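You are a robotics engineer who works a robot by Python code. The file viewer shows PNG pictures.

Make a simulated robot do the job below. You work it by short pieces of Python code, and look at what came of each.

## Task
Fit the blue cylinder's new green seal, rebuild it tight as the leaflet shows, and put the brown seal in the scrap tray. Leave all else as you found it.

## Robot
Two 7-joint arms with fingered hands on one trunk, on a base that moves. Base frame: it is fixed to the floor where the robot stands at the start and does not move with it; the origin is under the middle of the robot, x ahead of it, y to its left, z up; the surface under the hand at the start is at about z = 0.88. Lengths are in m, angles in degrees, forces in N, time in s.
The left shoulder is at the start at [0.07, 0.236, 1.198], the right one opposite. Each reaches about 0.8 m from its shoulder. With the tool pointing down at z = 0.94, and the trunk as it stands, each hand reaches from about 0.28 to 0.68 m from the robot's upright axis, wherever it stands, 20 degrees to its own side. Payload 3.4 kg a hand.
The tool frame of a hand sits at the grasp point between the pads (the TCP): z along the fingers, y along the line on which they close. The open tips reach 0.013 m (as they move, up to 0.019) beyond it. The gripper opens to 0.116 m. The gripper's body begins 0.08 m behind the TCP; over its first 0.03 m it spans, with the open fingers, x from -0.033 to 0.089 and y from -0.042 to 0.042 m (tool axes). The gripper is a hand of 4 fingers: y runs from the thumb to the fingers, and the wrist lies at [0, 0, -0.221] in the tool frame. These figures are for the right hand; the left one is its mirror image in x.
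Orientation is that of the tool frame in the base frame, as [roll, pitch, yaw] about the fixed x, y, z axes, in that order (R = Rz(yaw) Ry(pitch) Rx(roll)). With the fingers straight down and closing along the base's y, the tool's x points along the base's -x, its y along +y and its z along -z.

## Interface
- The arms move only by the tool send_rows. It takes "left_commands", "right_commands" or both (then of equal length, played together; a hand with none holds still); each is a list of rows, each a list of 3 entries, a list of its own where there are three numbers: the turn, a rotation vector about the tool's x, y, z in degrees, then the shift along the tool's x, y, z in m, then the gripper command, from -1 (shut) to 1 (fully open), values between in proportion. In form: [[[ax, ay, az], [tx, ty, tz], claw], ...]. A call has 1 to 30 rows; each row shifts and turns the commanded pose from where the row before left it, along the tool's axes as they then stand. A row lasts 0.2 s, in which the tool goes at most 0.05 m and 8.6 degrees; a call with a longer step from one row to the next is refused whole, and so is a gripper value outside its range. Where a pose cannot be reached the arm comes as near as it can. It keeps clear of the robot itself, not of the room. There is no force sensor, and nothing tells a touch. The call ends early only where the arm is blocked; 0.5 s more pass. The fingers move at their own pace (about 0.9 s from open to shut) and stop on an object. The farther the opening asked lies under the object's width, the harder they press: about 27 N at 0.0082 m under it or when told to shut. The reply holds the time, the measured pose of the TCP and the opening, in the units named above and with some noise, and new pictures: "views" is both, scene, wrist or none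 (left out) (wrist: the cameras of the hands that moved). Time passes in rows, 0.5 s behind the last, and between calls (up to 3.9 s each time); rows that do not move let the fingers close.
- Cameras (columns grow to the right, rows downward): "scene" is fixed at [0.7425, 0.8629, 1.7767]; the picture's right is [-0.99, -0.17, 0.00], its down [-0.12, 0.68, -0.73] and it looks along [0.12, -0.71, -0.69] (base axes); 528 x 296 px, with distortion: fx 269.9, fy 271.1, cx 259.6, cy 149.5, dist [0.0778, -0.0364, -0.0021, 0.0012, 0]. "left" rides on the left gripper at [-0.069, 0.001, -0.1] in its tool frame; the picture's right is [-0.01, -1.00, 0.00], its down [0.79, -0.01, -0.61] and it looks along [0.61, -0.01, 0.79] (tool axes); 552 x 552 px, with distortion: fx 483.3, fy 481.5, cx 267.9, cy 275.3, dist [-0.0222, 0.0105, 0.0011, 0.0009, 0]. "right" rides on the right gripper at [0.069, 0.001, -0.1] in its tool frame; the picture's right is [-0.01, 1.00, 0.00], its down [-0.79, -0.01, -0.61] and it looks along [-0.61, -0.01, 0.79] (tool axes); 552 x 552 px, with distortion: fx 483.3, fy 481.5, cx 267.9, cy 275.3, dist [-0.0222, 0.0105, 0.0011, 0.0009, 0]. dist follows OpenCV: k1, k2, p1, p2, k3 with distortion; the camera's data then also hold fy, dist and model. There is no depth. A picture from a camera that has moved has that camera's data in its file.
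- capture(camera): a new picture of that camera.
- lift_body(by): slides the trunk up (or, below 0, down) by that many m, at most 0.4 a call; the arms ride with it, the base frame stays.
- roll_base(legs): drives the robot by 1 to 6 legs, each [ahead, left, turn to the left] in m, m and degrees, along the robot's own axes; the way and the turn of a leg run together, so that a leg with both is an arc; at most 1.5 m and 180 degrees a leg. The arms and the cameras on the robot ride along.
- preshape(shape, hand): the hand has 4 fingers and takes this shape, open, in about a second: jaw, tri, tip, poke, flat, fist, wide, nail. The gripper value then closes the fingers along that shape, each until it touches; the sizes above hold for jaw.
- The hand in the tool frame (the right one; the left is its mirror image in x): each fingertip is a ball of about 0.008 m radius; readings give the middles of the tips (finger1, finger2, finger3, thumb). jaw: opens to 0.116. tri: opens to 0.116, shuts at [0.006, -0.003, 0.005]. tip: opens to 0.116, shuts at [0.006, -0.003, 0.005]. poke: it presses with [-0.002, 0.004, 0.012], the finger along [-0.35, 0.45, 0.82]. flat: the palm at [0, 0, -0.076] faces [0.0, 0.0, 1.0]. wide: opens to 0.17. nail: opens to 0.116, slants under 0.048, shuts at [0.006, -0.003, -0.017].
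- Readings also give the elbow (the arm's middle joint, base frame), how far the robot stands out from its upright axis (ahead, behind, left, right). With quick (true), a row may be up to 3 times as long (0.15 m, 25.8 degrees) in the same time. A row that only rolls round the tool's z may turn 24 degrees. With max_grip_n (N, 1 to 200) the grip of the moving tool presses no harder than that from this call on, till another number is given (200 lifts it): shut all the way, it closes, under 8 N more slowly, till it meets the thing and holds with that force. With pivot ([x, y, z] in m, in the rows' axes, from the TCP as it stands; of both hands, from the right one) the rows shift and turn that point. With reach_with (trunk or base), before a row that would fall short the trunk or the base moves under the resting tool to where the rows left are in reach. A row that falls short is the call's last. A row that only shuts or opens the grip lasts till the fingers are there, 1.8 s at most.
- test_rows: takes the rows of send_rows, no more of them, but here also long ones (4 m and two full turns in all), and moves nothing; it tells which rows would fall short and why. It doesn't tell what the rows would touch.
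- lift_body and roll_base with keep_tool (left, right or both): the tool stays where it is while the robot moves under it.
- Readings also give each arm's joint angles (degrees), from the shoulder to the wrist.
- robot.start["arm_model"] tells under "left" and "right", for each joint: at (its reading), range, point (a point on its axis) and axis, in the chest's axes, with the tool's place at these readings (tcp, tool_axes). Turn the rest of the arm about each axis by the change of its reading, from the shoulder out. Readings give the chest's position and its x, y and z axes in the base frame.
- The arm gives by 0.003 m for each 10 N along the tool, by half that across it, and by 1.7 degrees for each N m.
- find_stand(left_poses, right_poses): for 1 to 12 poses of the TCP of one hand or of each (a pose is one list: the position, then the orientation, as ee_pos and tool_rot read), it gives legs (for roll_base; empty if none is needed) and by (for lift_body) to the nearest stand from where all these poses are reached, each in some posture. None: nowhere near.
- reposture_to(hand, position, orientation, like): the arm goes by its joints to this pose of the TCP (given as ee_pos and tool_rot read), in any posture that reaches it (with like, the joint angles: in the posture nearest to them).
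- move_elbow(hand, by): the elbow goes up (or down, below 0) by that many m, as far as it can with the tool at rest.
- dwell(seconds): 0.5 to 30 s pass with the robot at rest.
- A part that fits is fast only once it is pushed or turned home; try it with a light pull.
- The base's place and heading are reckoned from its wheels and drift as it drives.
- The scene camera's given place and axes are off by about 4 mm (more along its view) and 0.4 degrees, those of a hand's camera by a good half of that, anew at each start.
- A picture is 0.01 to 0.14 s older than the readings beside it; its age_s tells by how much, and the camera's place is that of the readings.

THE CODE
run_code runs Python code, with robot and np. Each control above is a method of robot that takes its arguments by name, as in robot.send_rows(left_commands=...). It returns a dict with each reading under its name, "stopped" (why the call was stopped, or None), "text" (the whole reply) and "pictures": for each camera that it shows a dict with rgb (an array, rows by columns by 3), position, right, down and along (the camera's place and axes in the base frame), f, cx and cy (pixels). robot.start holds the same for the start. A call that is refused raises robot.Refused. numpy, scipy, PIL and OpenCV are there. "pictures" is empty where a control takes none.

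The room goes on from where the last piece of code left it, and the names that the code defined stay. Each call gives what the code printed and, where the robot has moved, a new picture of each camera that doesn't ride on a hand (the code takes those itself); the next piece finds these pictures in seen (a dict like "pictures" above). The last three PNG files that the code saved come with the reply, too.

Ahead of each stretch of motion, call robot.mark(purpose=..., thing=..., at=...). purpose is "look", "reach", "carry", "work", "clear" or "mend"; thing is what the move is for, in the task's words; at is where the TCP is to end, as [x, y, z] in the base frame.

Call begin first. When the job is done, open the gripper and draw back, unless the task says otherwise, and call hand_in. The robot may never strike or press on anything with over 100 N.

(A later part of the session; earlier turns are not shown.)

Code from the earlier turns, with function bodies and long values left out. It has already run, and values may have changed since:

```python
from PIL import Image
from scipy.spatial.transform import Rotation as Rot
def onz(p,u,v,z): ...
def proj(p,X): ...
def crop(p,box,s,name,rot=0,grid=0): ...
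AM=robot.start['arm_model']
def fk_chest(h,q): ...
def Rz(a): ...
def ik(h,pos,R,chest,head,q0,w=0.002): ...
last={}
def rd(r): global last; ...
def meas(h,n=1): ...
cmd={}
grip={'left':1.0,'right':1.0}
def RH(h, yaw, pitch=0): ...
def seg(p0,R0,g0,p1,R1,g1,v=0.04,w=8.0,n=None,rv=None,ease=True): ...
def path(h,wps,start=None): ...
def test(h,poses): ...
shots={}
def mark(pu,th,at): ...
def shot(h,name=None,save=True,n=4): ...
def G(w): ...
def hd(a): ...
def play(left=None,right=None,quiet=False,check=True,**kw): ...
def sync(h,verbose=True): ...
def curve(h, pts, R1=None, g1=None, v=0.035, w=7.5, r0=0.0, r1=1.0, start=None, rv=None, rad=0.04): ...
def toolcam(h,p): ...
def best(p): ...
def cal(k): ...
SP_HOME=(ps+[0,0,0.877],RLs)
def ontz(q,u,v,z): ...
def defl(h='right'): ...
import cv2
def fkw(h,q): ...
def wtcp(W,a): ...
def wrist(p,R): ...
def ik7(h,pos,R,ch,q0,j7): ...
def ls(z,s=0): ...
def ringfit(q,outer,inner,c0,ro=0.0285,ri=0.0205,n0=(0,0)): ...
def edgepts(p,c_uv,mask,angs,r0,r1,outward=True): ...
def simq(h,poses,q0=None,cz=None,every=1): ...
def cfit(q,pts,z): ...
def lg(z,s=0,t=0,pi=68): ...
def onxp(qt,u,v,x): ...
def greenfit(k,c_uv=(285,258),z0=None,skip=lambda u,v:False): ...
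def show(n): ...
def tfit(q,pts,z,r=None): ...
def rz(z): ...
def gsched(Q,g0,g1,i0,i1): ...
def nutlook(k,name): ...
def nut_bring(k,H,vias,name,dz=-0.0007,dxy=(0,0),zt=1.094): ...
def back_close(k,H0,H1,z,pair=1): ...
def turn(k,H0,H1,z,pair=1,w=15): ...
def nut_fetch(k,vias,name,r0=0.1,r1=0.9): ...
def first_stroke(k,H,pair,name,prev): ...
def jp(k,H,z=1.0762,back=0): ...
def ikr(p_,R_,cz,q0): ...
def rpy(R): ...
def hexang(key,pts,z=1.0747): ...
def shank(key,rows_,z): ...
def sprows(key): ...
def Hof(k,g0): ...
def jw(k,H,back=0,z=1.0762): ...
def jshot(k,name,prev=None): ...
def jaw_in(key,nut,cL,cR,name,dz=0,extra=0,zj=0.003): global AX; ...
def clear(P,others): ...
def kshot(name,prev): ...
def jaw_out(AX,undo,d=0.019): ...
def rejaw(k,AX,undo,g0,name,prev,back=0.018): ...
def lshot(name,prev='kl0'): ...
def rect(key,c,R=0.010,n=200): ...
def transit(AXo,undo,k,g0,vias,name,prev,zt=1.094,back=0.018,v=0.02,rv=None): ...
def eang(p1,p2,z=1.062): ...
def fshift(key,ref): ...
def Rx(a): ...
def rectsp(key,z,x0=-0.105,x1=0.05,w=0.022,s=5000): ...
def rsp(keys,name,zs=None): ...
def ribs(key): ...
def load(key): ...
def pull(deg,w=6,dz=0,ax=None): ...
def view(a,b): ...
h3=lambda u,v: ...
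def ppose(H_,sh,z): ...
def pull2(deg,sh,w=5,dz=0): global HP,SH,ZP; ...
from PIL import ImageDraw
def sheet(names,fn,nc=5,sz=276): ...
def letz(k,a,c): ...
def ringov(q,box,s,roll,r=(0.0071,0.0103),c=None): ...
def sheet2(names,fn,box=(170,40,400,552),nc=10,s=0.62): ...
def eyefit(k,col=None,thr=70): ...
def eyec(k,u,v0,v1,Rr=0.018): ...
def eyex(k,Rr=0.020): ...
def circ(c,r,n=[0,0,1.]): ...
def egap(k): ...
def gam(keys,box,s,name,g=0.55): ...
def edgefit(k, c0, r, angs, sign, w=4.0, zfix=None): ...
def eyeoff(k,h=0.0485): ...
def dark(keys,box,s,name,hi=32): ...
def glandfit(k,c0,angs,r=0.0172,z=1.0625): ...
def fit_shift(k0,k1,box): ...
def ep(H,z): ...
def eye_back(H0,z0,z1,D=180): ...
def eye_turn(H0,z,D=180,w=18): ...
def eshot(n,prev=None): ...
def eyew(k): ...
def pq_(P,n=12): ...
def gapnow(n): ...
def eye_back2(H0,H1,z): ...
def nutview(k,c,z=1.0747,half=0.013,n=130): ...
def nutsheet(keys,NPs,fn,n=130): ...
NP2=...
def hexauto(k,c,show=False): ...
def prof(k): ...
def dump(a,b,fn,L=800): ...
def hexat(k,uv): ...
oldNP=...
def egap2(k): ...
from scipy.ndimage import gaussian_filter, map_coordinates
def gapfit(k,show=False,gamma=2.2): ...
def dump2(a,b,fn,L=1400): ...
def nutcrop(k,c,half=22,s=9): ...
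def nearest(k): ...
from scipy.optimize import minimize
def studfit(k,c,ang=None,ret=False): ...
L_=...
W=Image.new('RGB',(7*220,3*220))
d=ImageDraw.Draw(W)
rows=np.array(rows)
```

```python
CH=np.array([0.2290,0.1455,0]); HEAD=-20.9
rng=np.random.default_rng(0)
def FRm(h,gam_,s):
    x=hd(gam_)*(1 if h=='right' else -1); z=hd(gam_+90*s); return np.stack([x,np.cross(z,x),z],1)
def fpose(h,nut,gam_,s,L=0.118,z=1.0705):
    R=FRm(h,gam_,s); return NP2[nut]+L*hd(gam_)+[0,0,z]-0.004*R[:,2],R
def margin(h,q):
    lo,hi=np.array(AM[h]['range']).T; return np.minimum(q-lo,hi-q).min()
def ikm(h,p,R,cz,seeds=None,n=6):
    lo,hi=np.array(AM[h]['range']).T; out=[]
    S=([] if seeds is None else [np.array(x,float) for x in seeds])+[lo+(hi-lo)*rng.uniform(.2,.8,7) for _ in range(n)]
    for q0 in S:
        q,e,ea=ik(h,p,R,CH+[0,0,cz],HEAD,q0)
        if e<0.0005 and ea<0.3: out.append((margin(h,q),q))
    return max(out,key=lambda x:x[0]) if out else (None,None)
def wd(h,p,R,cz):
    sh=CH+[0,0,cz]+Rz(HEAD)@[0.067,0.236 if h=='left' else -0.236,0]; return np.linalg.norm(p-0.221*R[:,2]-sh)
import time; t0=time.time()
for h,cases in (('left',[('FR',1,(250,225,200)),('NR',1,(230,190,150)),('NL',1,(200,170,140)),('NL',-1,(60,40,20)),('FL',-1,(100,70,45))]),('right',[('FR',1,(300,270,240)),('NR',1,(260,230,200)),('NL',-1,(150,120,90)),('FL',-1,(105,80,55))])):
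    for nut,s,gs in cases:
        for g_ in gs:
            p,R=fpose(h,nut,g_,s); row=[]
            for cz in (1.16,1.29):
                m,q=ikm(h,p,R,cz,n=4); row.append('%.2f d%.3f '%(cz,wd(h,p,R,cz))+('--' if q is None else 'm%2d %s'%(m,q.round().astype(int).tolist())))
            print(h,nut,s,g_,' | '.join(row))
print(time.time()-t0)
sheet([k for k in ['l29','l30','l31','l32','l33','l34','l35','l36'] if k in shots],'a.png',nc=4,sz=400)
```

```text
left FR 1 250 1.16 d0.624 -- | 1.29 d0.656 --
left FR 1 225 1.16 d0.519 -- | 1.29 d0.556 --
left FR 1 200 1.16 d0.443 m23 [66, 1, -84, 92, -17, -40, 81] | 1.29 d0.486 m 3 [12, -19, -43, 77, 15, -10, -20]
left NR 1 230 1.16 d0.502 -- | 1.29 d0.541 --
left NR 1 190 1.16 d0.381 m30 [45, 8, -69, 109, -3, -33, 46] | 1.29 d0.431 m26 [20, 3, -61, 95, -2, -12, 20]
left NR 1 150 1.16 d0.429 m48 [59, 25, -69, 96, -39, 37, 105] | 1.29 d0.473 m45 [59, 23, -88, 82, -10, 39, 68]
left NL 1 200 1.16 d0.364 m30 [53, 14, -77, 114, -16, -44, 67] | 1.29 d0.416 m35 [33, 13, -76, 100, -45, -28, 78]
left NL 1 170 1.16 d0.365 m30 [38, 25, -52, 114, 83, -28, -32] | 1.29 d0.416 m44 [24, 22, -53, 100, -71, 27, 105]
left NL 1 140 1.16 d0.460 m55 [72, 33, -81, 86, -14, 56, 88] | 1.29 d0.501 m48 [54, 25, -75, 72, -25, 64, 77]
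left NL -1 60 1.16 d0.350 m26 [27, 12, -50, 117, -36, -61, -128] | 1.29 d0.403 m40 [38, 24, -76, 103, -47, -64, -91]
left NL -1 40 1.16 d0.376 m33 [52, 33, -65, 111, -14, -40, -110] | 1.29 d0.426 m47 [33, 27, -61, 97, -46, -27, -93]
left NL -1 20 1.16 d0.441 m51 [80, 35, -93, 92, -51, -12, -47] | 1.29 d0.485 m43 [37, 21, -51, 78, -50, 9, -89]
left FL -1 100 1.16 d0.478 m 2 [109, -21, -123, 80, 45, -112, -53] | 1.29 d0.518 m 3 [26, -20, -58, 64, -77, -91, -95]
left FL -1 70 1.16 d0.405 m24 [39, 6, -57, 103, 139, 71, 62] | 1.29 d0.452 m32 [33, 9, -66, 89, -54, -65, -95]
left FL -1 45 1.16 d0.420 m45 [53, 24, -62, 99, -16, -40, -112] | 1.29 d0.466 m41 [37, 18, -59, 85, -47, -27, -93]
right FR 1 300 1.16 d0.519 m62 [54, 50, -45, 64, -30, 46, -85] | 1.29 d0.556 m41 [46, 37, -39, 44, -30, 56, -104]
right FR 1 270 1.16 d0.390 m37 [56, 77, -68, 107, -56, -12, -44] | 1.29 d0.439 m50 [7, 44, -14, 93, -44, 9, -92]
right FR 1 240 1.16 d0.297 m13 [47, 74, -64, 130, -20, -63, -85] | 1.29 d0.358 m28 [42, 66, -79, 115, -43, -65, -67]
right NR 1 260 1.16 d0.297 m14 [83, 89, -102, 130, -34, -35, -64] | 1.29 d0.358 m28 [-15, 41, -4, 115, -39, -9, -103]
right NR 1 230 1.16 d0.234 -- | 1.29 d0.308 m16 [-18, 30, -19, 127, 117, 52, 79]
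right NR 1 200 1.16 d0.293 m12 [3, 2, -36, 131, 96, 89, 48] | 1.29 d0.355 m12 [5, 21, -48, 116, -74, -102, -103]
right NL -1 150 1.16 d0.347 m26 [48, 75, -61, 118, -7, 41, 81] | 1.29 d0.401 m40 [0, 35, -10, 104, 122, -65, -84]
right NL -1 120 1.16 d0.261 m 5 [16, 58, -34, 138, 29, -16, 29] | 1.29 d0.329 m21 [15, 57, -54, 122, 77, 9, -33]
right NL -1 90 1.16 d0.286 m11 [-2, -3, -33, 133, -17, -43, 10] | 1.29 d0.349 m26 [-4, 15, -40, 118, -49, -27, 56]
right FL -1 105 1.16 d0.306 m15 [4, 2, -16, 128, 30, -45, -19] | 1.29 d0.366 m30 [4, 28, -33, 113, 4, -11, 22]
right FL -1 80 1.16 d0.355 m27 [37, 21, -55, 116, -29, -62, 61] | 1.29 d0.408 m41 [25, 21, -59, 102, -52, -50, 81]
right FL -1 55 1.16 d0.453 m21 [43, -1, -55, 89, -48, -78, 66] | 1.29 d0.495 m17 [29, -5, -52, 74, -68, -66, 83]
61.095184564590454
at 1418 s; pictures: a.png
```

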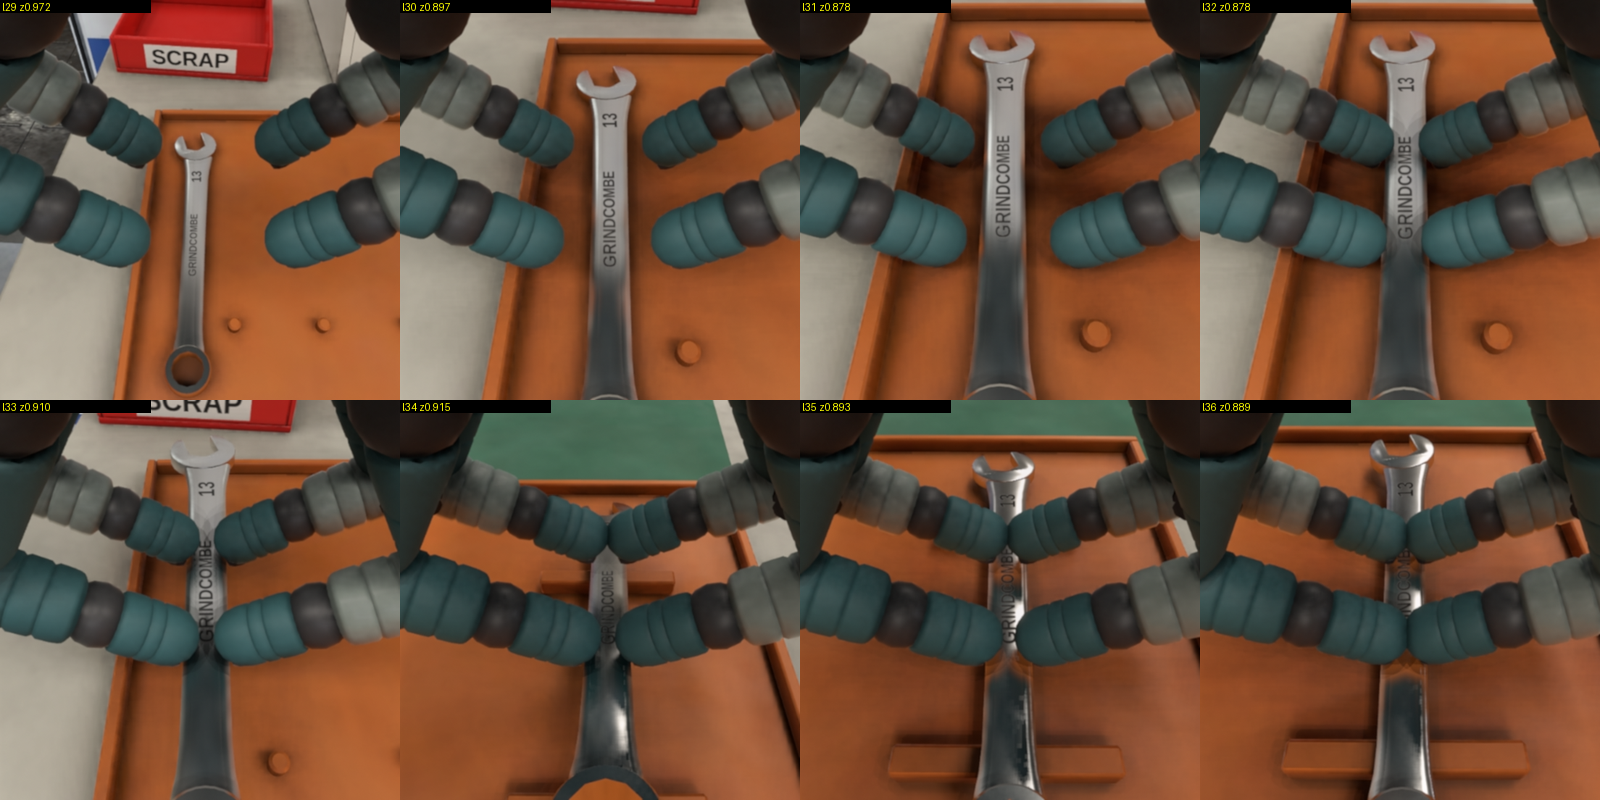

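```python
q5=cal('mr5'); ps=shots['sc24']
crop(ps,(265,150,325,205),14,'a.png',grid=5)
SJ=np.array([0.797,0.040,0]); SG=132.3
gL=SJ+0.066*hd(SG); RLn=RH('left',SG-180)
RRh=FRm('right',SG,-1); ZH=0.965
gR=SJ+0.139*hd(SG)+[0,0,ZH]; sb=gR-0.075*RRh[:,2]
print(gL,gR,sb)
PL=curve('left',[[0.69,-0.04,1.10],gL+[-0.005,-0.005,1.00],gL+[0,0,0.915]],RLn,G(0.03),v=0.03,r0=0.05,r1=0.8,rad=0.05)
PR=curve('right',[[0.61,-0.18,1.225],[0.575,-0.05,1.08],sb-0.035*RRh[:,2]+[0,0,0.005],sb],RRh,G(0.03),v=0.03,r0=0.05,r1=0.85,rad=0.06)
print(len(PL),len(PR))
test('left',PL); test('right',PR)
def simj(h,P,q0=None,every=3,cz=None):
    q=np.array(last[h+'_joint angles'] if q0 is None else q0,float); chs=np.array(last['chest position'])
    if cz: chs[2]=cz
    for i,(p,R,g) in enumerate(P):
        q,e,ea=ik(h,p,R,chs,HEAD,q); pts=chs+fk_chest(h,q)[2]@Rz(HEAD).T
        if i%every==0 or i==len(P)-1: print(i,p.round(3),q.round().astype(int).tolist(),'elbow',pts[3].round(2),'wrist',pts[5].round(2),round(e*1000,1),round(ea,1))
    return q
qL=simj('left',PL); qR=simj('right',PR)
```

```text
[0.75258117 0.08881565 0.        ] [0.70345126 0.14280872 0.965     ] [0.64797893 0.09233278 0.965     ]
19 21
every row is in reach
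left fingertips at the last pose, as now bent (base frame): [[0.719, 0.084, 0.911], [0.744, 0.056, 0.91], [0.787, 0.095, 0.911], [0.761, 0.123, 0.91]]
right hand would fall short: row 10, 11, 12, 13, 14 (row 10: joint 4 at its end (1 is at the shoulder); short by 0.019 m and 6.0 degrees; another posture of the arm reaches the last pose; with reach_with the robot looks for a place from which the rows are in reach)
right fingertips at the last pose, as now bent (base frame): [[0.638, 0.109, 0.993], [0.664, 0.081, 0.993], [0.665, 0.082, 0.937], [0.639, 0.108, 0.938]]
0 [ 0.687 -0.113  1.113] [29, 27, -52, 106, -140, 12, 90] elbow [0.54 0.39 1.07] wrist [0.63 0.1  1.11] 0.0 0.0
3 [ 0.69  -0.063  1.103] [27, 34, -46, 119, -143, 34, 101] elbow [0.54 0.42 1.08] wrist [0.63 0.14 1.16] 0.0 0.0
6 [ 0.703 -0.013  1.078] [37, 40, -49, 121, -135, 57, 112] elbow [0.57 0.44 1.12] wrist [0.64 0.15 1.21] 0.0 0.0
9 [0.722 0.03  1.044] [50, 40, -56, 113, -124, 75, 115] elbow [0.6  0.43 1.16] wrist [0.67 0.14 1.23] 0.0 0.0
12 [0.741 0.069 1.007] [61, 35, -64, 98, -115, 89, 116] elbow [0.62 0.39 1.18] wrist [0.72 0.11 1.22] 0.0 0.0
15 [0.75  0.087 0.953] [62, 29, -70, 84, -115, 92, 113] elbow [0.63 0.37 1.18] wrist [0.75 0.09 1.17] 0.0 0.0
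18 [0.753 0.089 0.915] [59, 28, -72, 80, -117, 87, 111] elbow [0.62 0.36 1.16] wrist [0.75 0.09 1.14] 0.0 0.0
0 [ 0.681 -0.213  1.234] [106, 28, -85, 66, 99, -107, 54] elbow [ 0.4  -0.28  1.36] wrist [ 0.68 -0.21  1.46] 0.0 0.0
3 [ 0.623 -0.182  1.221] [103, 48, -80, 102, 98, -96, 63] elbow [ 0.33 -0.34  1.34] wrist [ 0.57 -0.19  1.44] 0.0 0.0
6 [ 0.597 -0.133  1.172] [95, 62, -80, 131, 83, -73, 64] elbow [ 0.27 -0.37  1.31] wrist [ 0.48 -0.16  1.36] 0.0 0.0
9 [ 0.584 -0.083  1.117] [138, 56, -145, 142, 48, -27, 89] elbow [ 0.25 -0.35  1.4 ] wrist [ 0.44 -0.15  1.26] 11.7 2.8
12 [ 0.585 -0.031  1.063] [90, 63, -126, 142, -21, -33, 109] elbow [ 0.26 -0.37  1.27] wrist [ 0.4  -0.13  1.15] 0.3 0.0
15 [0.603 0.022 1.014] [66, 50, -118, 121, -77, -34, 138] elbow [ 0.3  -0.34  1.19] wrist [ 0.43 -0.11  1.04] 0.0 0.0
18 [0.63  0.075 0.969] [58, 33, -116, 101, -92, -39, 148] elbow [ 0.35 -0.29  1.15] wrist [ 0.47 -0.07  0.97] 0.0 0.0
20 [0.648 0.092 0.965] [56, 29, -113, 97, -91, -38, 148] elbow [ 0.36 -0.27  1.14] wrist [ 0.48 -0.06  0.96] 0.0 0.0
at 1418 s; pictures: scene, a.png
```

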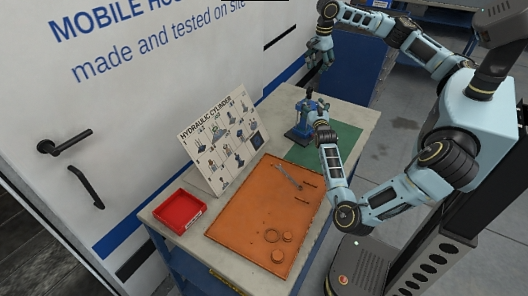

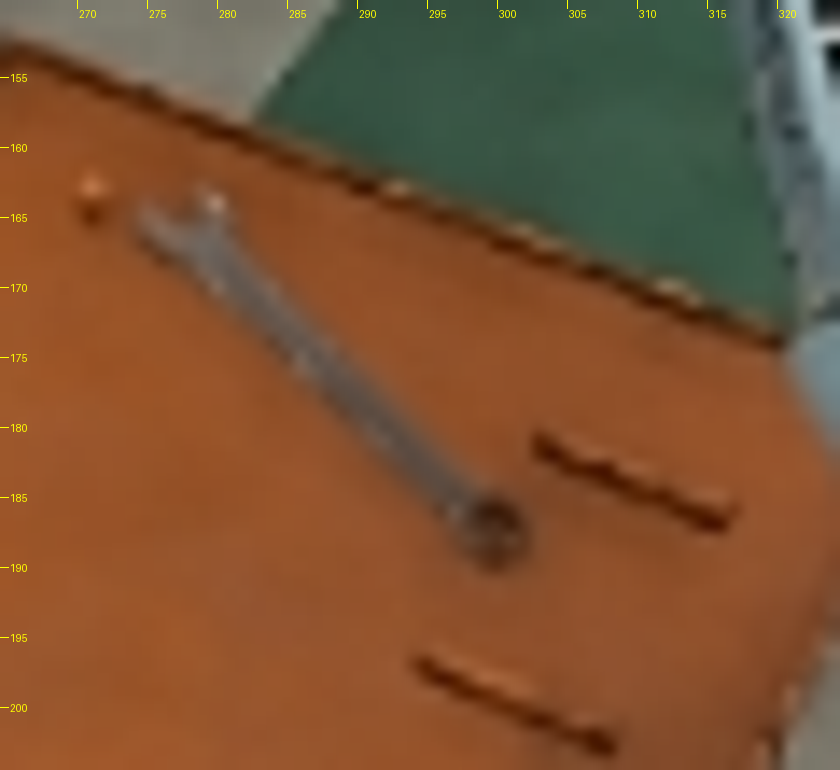

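```python
PR=curve('right',[[0.675,-0.12,1.235],[0.665,0.01,1.11],sb+[0,0,0.03]-0.01*RRh[:,2],sb],RRh,G(0.03),v=0.028,r0=0.1,r1=0.85,rad=0.06)
print(len(PR)); test('right',PR); qR=simj('right',PR)
def fp(nut,g_,s,z=1.0705): p,R=fpose('right',nut,g_,s,0.139,z); return (p,R,-1.0)
SEQ=[(gR,RRh,-1.0),fp('FL',115,-1,1.09),fp('FL',104,-1),fp('FL',82,-1),fp('FL',60,-1),fp('NL',111,-1,1.09),fp('NR',140,-1,1.09),fp('NR',168,-1),fp('NR',148,-1),fp('NR',128,-1),fp('NL',171,-1),fp('NL',150,-1),fp('NL',128,-1)]
test('right',PR[1::2]+[PR[-1]]+SEQ)
def dens(P,w=12,v=0.04):
    out=[]
    for a,b in zip(P[:-1],P[1:]): out+=seg(*a,*b,v=v,w=w,ease=False)
    return out
q2=simj('right',dens([PR[-1]]+SEQ),qR,every=3)
```

```text
23
right hand would fall short: row 15, 16, 17, 18, 19, 20, 21, 22, 23 (row 15: the arm would meet the other arm; short by 0.011 m and 4.0 degrees; another posture of the arm reaches the last pose; with reach_with the robot looks for a place from which the rows are in reach)
right fingertips at the last pose, as now bent (base frame): [[0.638, 0.109, 0.993], [0.664, 0.081, 0.993], [0.665, 0.082, 0.937], [0.639, 0.108, 0.938]]
0 [ 0.687 -0.21   1.234] [106, 26, -85, 64, 98, -107, 54] elbow [ 0.4  -0.27  1.36] wrist [ 0.69 -0.21  1.46] 0.0 0.0
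3 [ 0.679 -0.153  1.234] [106, 28, -83, 78, 99, -102, 62] elbow [ 0.4  -0.28  1.36] wrist [ 0.66 -0.16  1.45] 0.0 0.0
6 [ 0.673 -0.096  1.21 ] [101, 38, -81, 104, 89, -84, 67] elbow [ 0.37 -0.31  1.34] wrist [ 0.59 -0.11  1.41] 0.0 0.0
9 [ 0.67  -0.05   1.167] [92, 45, -83, 123, 67, -65, 71] elbow [ 0.35 -0.33  1.3 ] wrist [ 0.53 -0.09  1.33] 0.0 0.0
12 [ 0.665 -0.005  1.123] [77, 48, -88, 132, 33, -48, 75] elbow [ 0.33 -0.34  1.24] wrist [ 0.49 -0.08  1.24] 0.0 0.0
15 [0.657 0.034 1.074] [54, 47, -87, 126, -10, -28, 81] elbow [ 0.3  -0.33  1.17] wrist [ 0.48 -0.08  1.13] 0.0 0.0
18 [0.647 0.068 1.022] [12, 32, -54, 109, -54, 8, 83] elbow [ 0.22 -0.24  1.05] wrist [ 0.48 -0.08  1.02] 0.0 0.0
21 [0.647 0.091 0.971] [5, 23, -50, 98, -49, 15, 67] elbow [ 0.22 -0.19  1.03] wrist [ 0.48 -0.06  0.97] 0.0 0.0
22 [0.648 0.092 0.965] [5, 22, -49, 97, -49, 16, 65] elbow [ 0.22 -0.19  1.03] wrist [ 0.48 -0.06  0.96] 0.0 0.0
right hand would fall short: row 8, 9, 10, 11, 12, 13, 14, 17, 18, 19, 20, 21, 22, 23, 24, 25 (row 8: the arm would meet the other arm; short by 0.031 m and 11.0 degrees; another posture of the arm reaches the last pose; with reach_with the robot looks for a place from which the rows are in reach)
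right fingertips at the last pose, as now bent (base frame): [[0.6, -0.031, 1.098], [0.623, -0.061, 1.098], [0.624, -0.061, 1.042], [0.601, -0.032, 1.043]]
0 [0.676 0.118 0.965] [11, 17, -54, 90, -43, 13, 61] elbow [ 0.25 -0.18  1.03] wrist [ 0.51 -0.03  0.96] 0.0 0.0
3 [0.698 0.084 1.001] [17, 22, -57, 96, -28, 5, 54] elbow [ 0.26 -0.21  1.04] wrist [ 0.52 -0.05  1.  ] 0.0 0.0
6 [ 0.689 -0.004  1.054] [16, 37, -51, 112, -24, -3, 59] elbow [ 0.23 -0.26  1.07] wrist [ 0.5  -0.11  1.05] 0.0 0.0
9 [ 0.708 -0.053  1.07 ] [12, 34, -46, 115, -36, -18, 67] elbow [ 0.22 -0.25  1.06] wrist [ 0.49 -0.11  1.07] 0.0 0.0
12 [ 0.787 -0.057  1.07 ] [12, -4, -41, 92, -69, -42, 69] elbow [ 0.3  -0.09  1.03] wrist [0.58 0.02 1.07] 0.0 0.0
15 [ 0.744 -0.05   1.078] [1, 0, -36, 107, -56, -30, 53] elbow [ 0.24 -0.09  1.01] wrist [ 0.53 -0.01  1.08] 0.0 0.0
18 [ 0.643 -0.028  1.09 ] [1, 41, -42, 129, -24, -15, 54] elbow [ 0.17 -0.26  1.07] wrist [ 0.44 -0.11  1.09] 0.0 0.0
21 [ 0.578 -0.095  1.09 ] [-6, 66, -26, 124, -13, 24, 63] elbow [ 0.13 -0.33  1.16] wrist [ 0.42 -0.25  1.09] 0.0 0.0
24 [ 0.538 -0.159  1.077] [11, 65, -32, 98, -22, 69, 75] elbow [ 0.17 -0.34  1.16] wrist [ 0.46 -0.37  1.08] 0.0 0.0
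27 [ 0.546 -0.134  1.07 ] [-8, 60, -16, 109, -29, 55, 77] elbow [ 0.13 -0.32  1.14] wrist [ 0.43 -0.32  1.07] 0.0 0.0
30 [ 0.573 -0.107  1.07 ] [-9, 57, -18, 116, -33, 39, 79] elbow [ 0.13 -0.31  1.13] wrist [ 0.43 -0.27  1.07] 0.0 0.0
33 [ 0.559 -0.138  1.07 ] [33, 56, -51, 86, -25, 80, 76] elbow [ 0.23 -0.34  1.15] wrist [ 0.52 -0.36  1.07] 0.0 0.0
36 [ 0.591 -0.069  1.07 ] [-2, 53, -26, 117, -40, 33, 83] elbow [ 0.15 -0.3   1.11] wrist [ 0.45 -0.24  1.07] 0.0 0.0
37 [ 0.608 -0.049  1.07 ] [-4, 49, -30, 123, -49, 15, 87] elbow [ 0.15 -0.29  1.1 ] wrist [ 0.43 -0.19  1.07] 0.0 0.0
at 1418 s; pictures: scene
```

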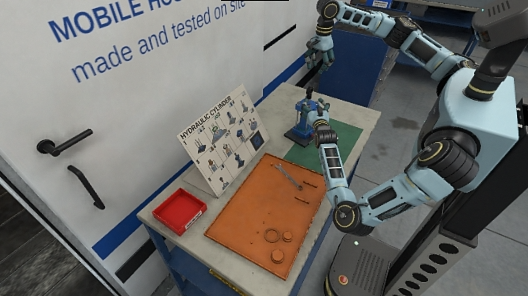

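```python
mark('reach','spanner, to re-tighten the nuts that crept back',gL+[0,0,0.877])
rd(robot.preshape(shape='nail',hand='left')); grip['left']=1.0; sync('left',False)
PL=curve('left',[[0.69,-0.04,1.10],gL+[-0.005,-0.005,1.00],gL+[0,0,0.912]],RLn,G(0.03),v=0.03,r0=0.05,r1=0.8,rad=0.05)
PR=[(*cmd['right'],grip['right'])]*2+curve('right',[[0.675,-0.12,1.235],[0.665,0.01,1.11],sb+[0,0,0.03]-0.01*RRh[:,2],sb],RRh,G(0.03),v=0.028,r0=0.1,r1=0.85,rad=0.06)
play(left=PL,right=PR,max_grip_n=6); sync('left'); sync('right')
def sh2(n,save=True):
    for h in ('left','right'):
        p=shot(h,'%s%d'%('w'+h[0],n),n=4,save=save); p['aim']=cmd[h]
sh2(1); print(last['right_joint angles'],last['left_joint angles'])
```

```text
left pos [0.7512 0.0882 0.911 ] err mm [-1.4 -0.6 -1. ] deg [ 0.1 -0.1 -0.2] w 0.0293 q [48.1, 23.9, -56.5, 80.9, -129.5, 94.9, 106.7] t 1425.3
right pos [0.6472 0.0899 0.9646] err mm [-0.8 -2.4 -0.4] deg [0.1 0.1 0.1] w 0.032 q [0.8, 19.0, -44.7, 97.3, -59.5, 19.3, 72.8] t 1425.3
sync left drift [-0.6 -0.7 -0.3] [-0.08 -0.02 -0.03] meas-aim [-0.8  0.1 -0.7]
sync right drift [ 0.   0.3 -0.4] [ 0.   -0.   -0.01] meas-aim [-0.8 -2.7 -0. ]
[0.8, 19.0, -44.7, 97.3, -59.5, 19.3, 72.8] [48.1, 23.9, -56.5, 80.9, -129.5, 94.9, 106.7]
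at 1425 s; pictures: scene, wl1.png, wr1.png
```

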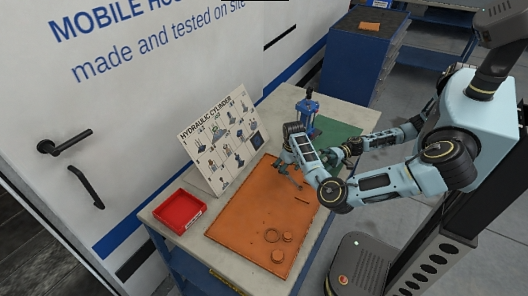

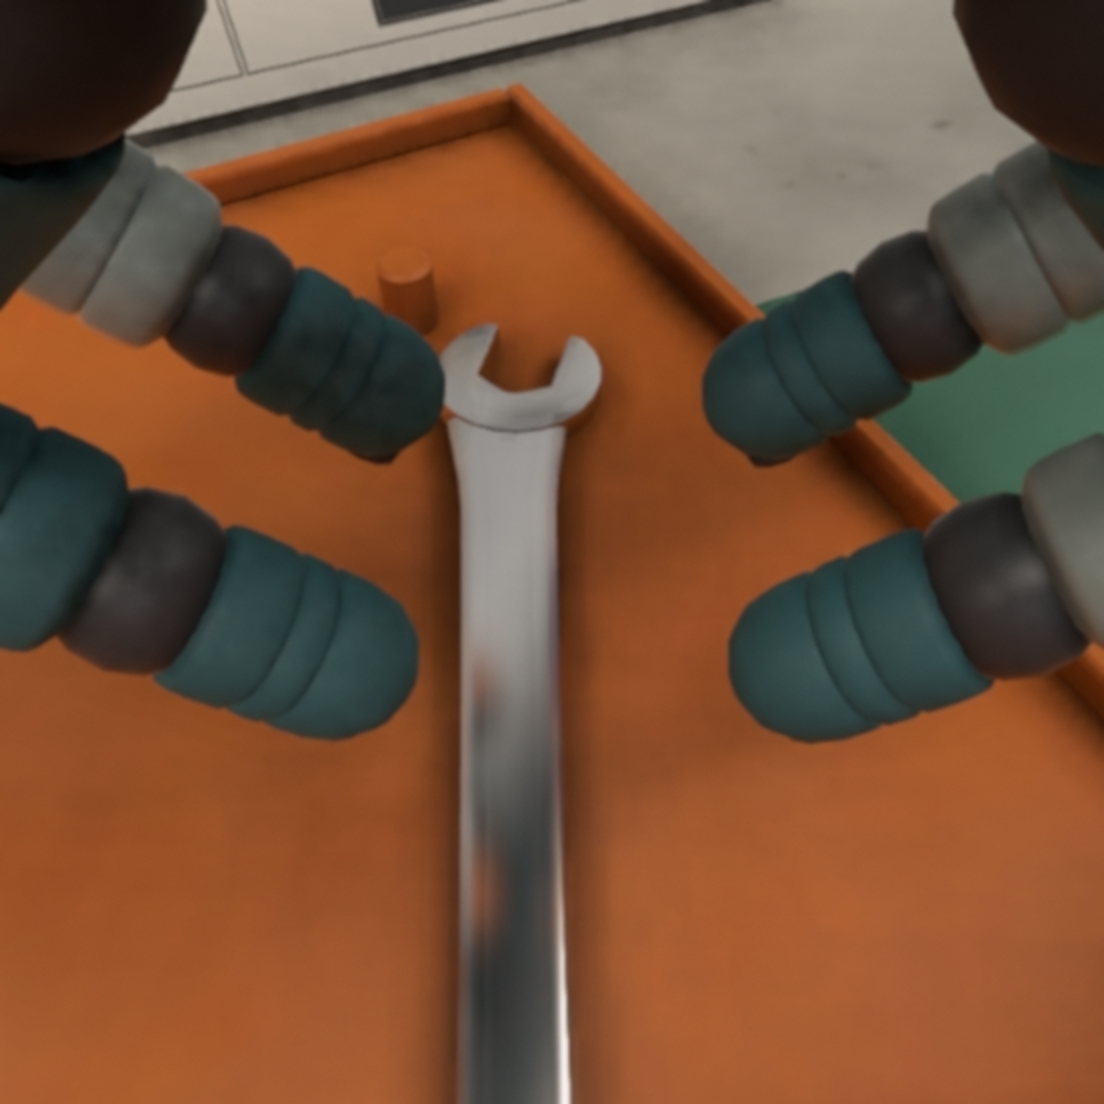

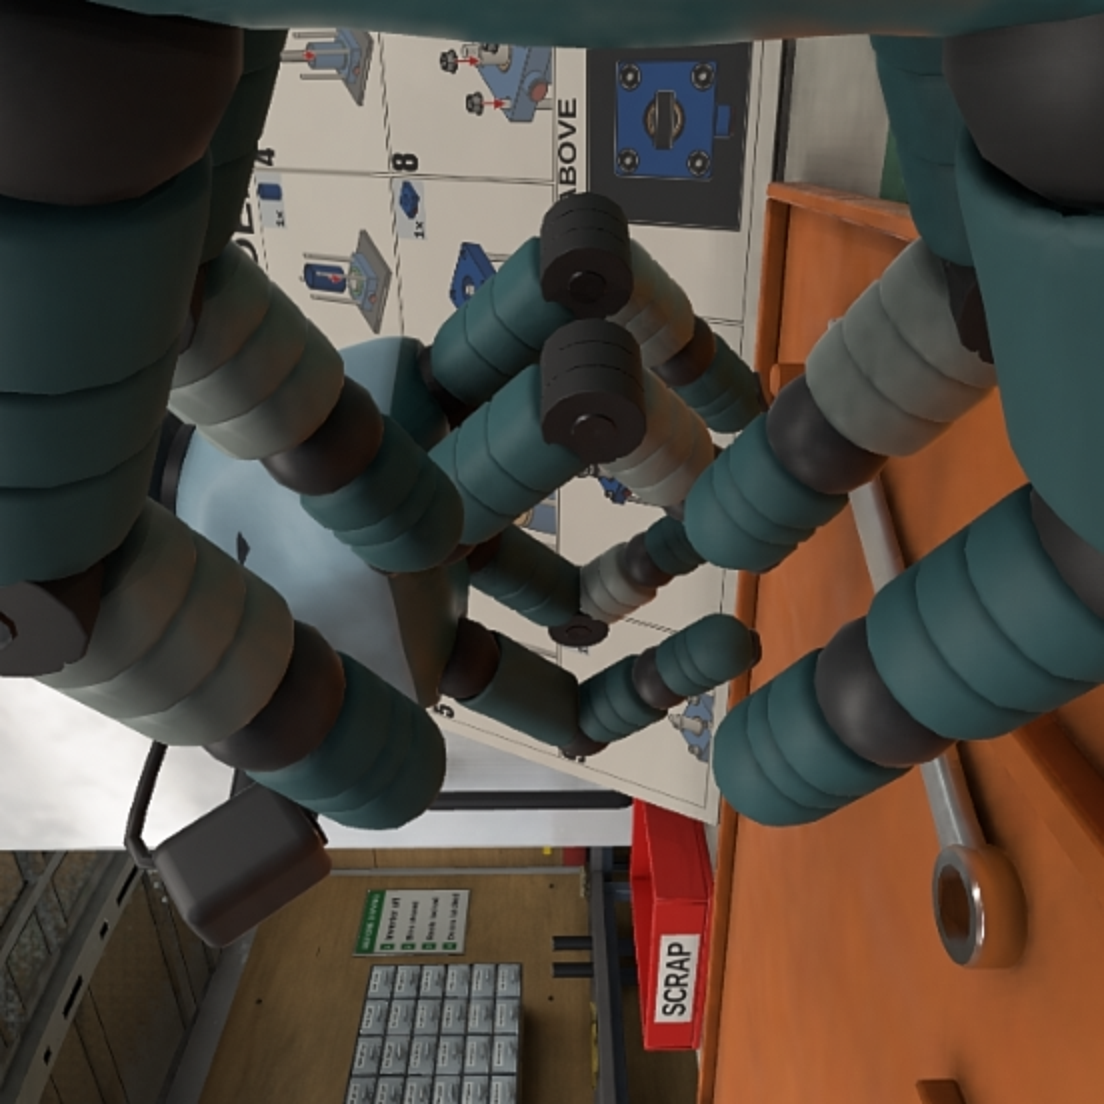

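```python
L=cal('wl1'); Rr=cal('wr1'); h2=lambda u,v:((u+0.5)/2-0.5,(v+0.5)/2-0.5)
E=np.array([(onz(L,*h2(a,v),0.8885)+onz(L,*h2(b,v),0.8885))/2 for a,b,v in ((461,558,500),(461,558,700),(459,563,900),(457,570,1100))]); print(E.round(4))
print('widths',[round(np.linalg.norm(onz(L,*h2(a,v),0.8885)-onz(L,*h2(b,v),0.8885))*1000,1) for a,b,v in ((461,558,500),(461,558,700),(459,563,900),(457,570,1100))])
d=E[-1]-E[0]; SG=np.degrees(np.arctan2(d[1],d[0])); print('SG',SG)
cL,cR,tL,tR=[onz(L,*h2(*x),0.8905) for x in ((479,374),(551,385),(497,325),(571,338))]
v=(tL-cL+tR-cR); print('jaw dir',np.degrees(np.arctan2(v[1],v[0])),'width',np.linalg.norm(cL-cR)); v/=np.linalg.norm(v)
SJ=((cL+cR)/2+0.00375*v)*[1,1,0]; print('jaw centre',SJ,'lateral',(SJ-E[0])@hd(SG+90),'tips ahead',((tL+tR)/2-SJ)@v)
rg=onz(Rr,*h2(956,905),0.8935); print('ring',rg,'length',np.linalg.norm((rg-SJ)[:2]),'lateral',(rg-E[0])@hd(SG+90))
print('ring OD',np.linalg.norm(onz(Rr,*h2(950,845),0.8935)-onz(Rr,*h2(968,966),0.8935)),'ID',np.linalg.norm(onz(Rr,*h2(950,866),0.8935)-onz(Rr,*h2(962,946),0.8935)))
# earlier good nail grips: where was the jaw in the tool frame
for k,pts in (('k47',None),('k49',None)): crop(shots[k],(220,50,350,150),6,k+'c.png',grid=10)
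crop(shots['wr1'],(450,405,530,495),10,'a.png',grid=5)
```

```text
[[0.7834 0.0689 0.8885]
 [0.7567 0.0958 0.8885]
 [0.7365 0.116  0.8885]
 [0.7206 0.1317 0.8885]]
widths [np.float64(16.2), np.float64(13.9), np.float64(13.1), np.float64(12.7)]
SG 135.01939110177454
jaw dir -60.644608648466544 width 0.013567344981694632
jaw centre [0.80364165 0.04555345 0.        ] lateral 0.002211564643519953 tips ahead 0.010063346840933952
ring [0.70005795 0.15647763 0.8935    ] length 0.15176876311014886 lateral -0.0030302746176198874
ring OD 0.021179711885561905 ID 0.01410815337246708
at 1425 s; pictures: k47c.png, k49c.png, a.png
```

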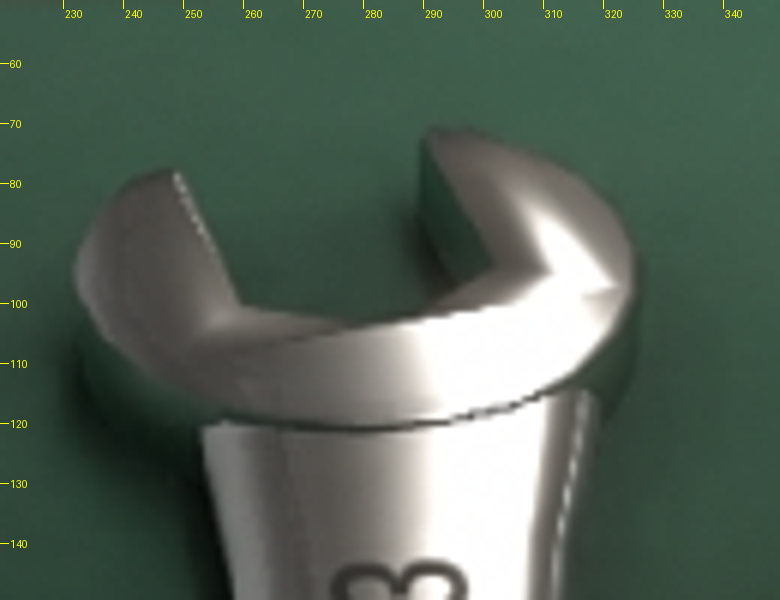

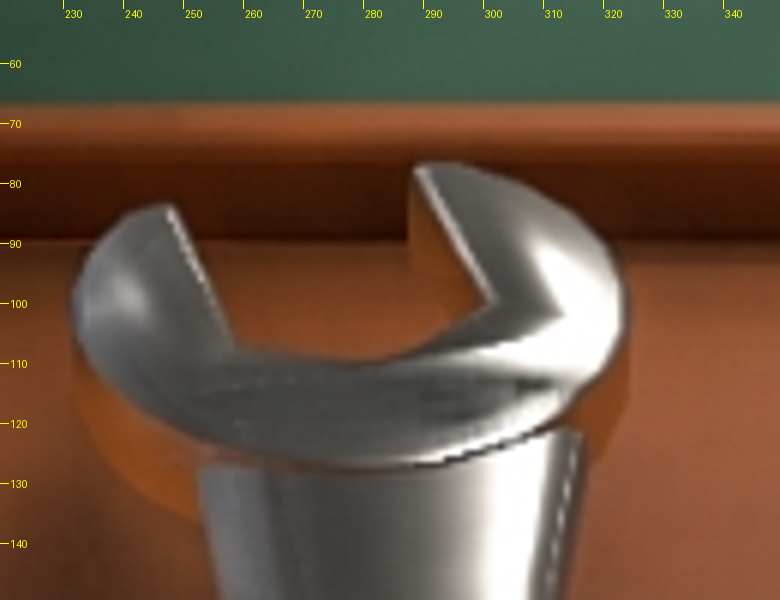

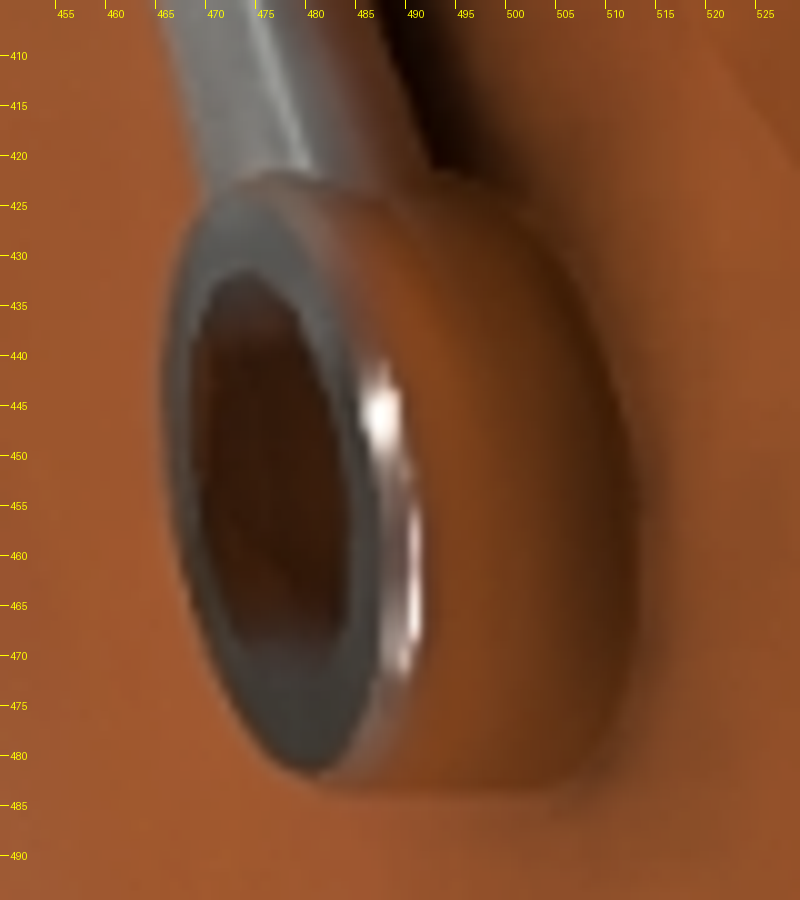

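```python
q=toolcam('right',shots['k47']); jj=(ontz(q,259,101,-0.0143)+ontz(q,302,94.5,-0.0143))/2; print('k47 jaw x',jj[0]-0.0036)
al=min(max(-(jj[0]-0.0036),0.064),0.070); print(al)
E0=E.mean(0)*[1,1,0]; J0=E0+((SJ-E0)@hd(SG))*hd(SG)
gL=J0+al*hd(SG); RLn=RH('left',SG-180); print(gL)
t,R=best(shots['wl1']); off=(cmd['left'][0]-t)*[1,1,0]; print(off)
g_=gL+off
P=path('left',[dict(p=g_+[0,0,0.893],R=RLn,g=G(0.024),n=3),dict(p=g_+[0,0,0.882],n=1),dict(p=g_+[0,0,0.8752],n=2)])
play(left=P,quiet=True); defl('left'); p=shot('left','wl2',n=3); p['aim']=cmd['left']; print(meas('left')[0])
```

```text
k47 jaw x -0.07004536390041735
0.07
[0.75575003 0.09665786 0.        ]
[ 0.00057814 -0.00028422  0.        ]
  tool-frame err mm [ 1.1 -0.7 -2.7] deg [-0.  -0.1 -0.2] tips y [19.6, 20.1, -19.6, -20.0] z [-17.4, -17.5, -17.1, -16.6]
[0.7576 0.0961 0.8779]
at 1427 s; pictures: scene, wl2.png
```

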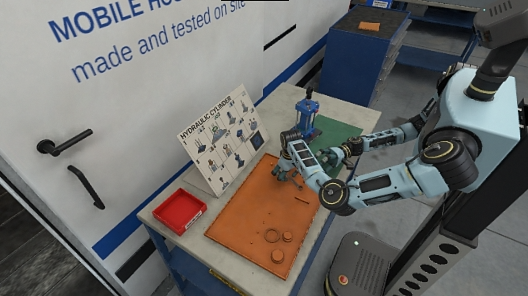

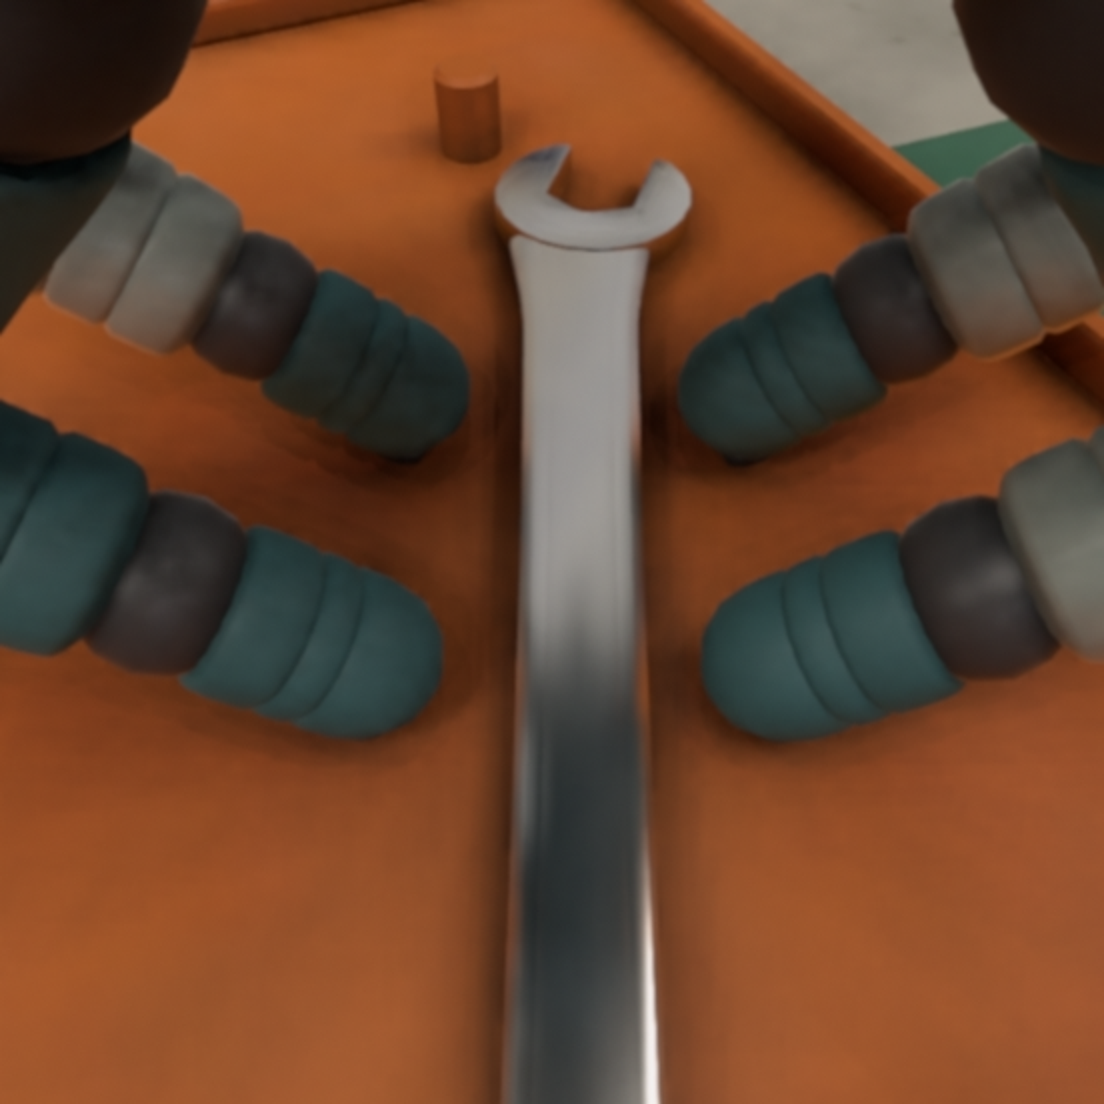

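```python
p0,R0=cmd['left']; pz=p0+0.0007*hd(SG+90); pz[2]=0.8770
play(left=[(pz,R0,grip['left'])]+[(pz,R0,-1.0)]*3,max_grip_n=6,quiet=True); defl('left')
mark('carry','spanner, up to the right hand',pz+[0,0,0.076])
play(left=[(pz+[0,0,d],R0,-1.0) for d in (0.0015,0.003,0.005,0.009,0.016,0.024)],quiet=True); defl('left')
Ty=np.abs(np.array(last['left_fingertips'])[:,1])
if Ty.min()>0.0082:
    play(left=[(pz+[0,0,d],R0,-1.0) for d in (0.033,0.045,0.058,0.069,0.076)],quiet=True); defl('left')
sh2(3)
```

```text
tool-frame err mm [-0.5 -0.4 -1.6] deg [-0.  -0.1 -0.2] tips y [10.3, 11.8, -11.0, -11.4] z [-15.8, -18.4, -18.5, -18.3]
  tool-frame err mm [ 0.6 -0.8  0.2] deg [-0.  -0.1 -0.1] tips y [10.2, 9.9, -9.5, -10.4] z [-17.9, -18.1, -17.9, -18.1]
  tool-frame err mm [0.2 0.5 0.3] deg [-0.  -0.1 -0.1] tips y [10.2, 9.9, -9.5, -10.4] z [-17.9, -18.1, -17.9, -18.1]
at 1432 s; pictures: scene, wl3.png, wr3.png
```

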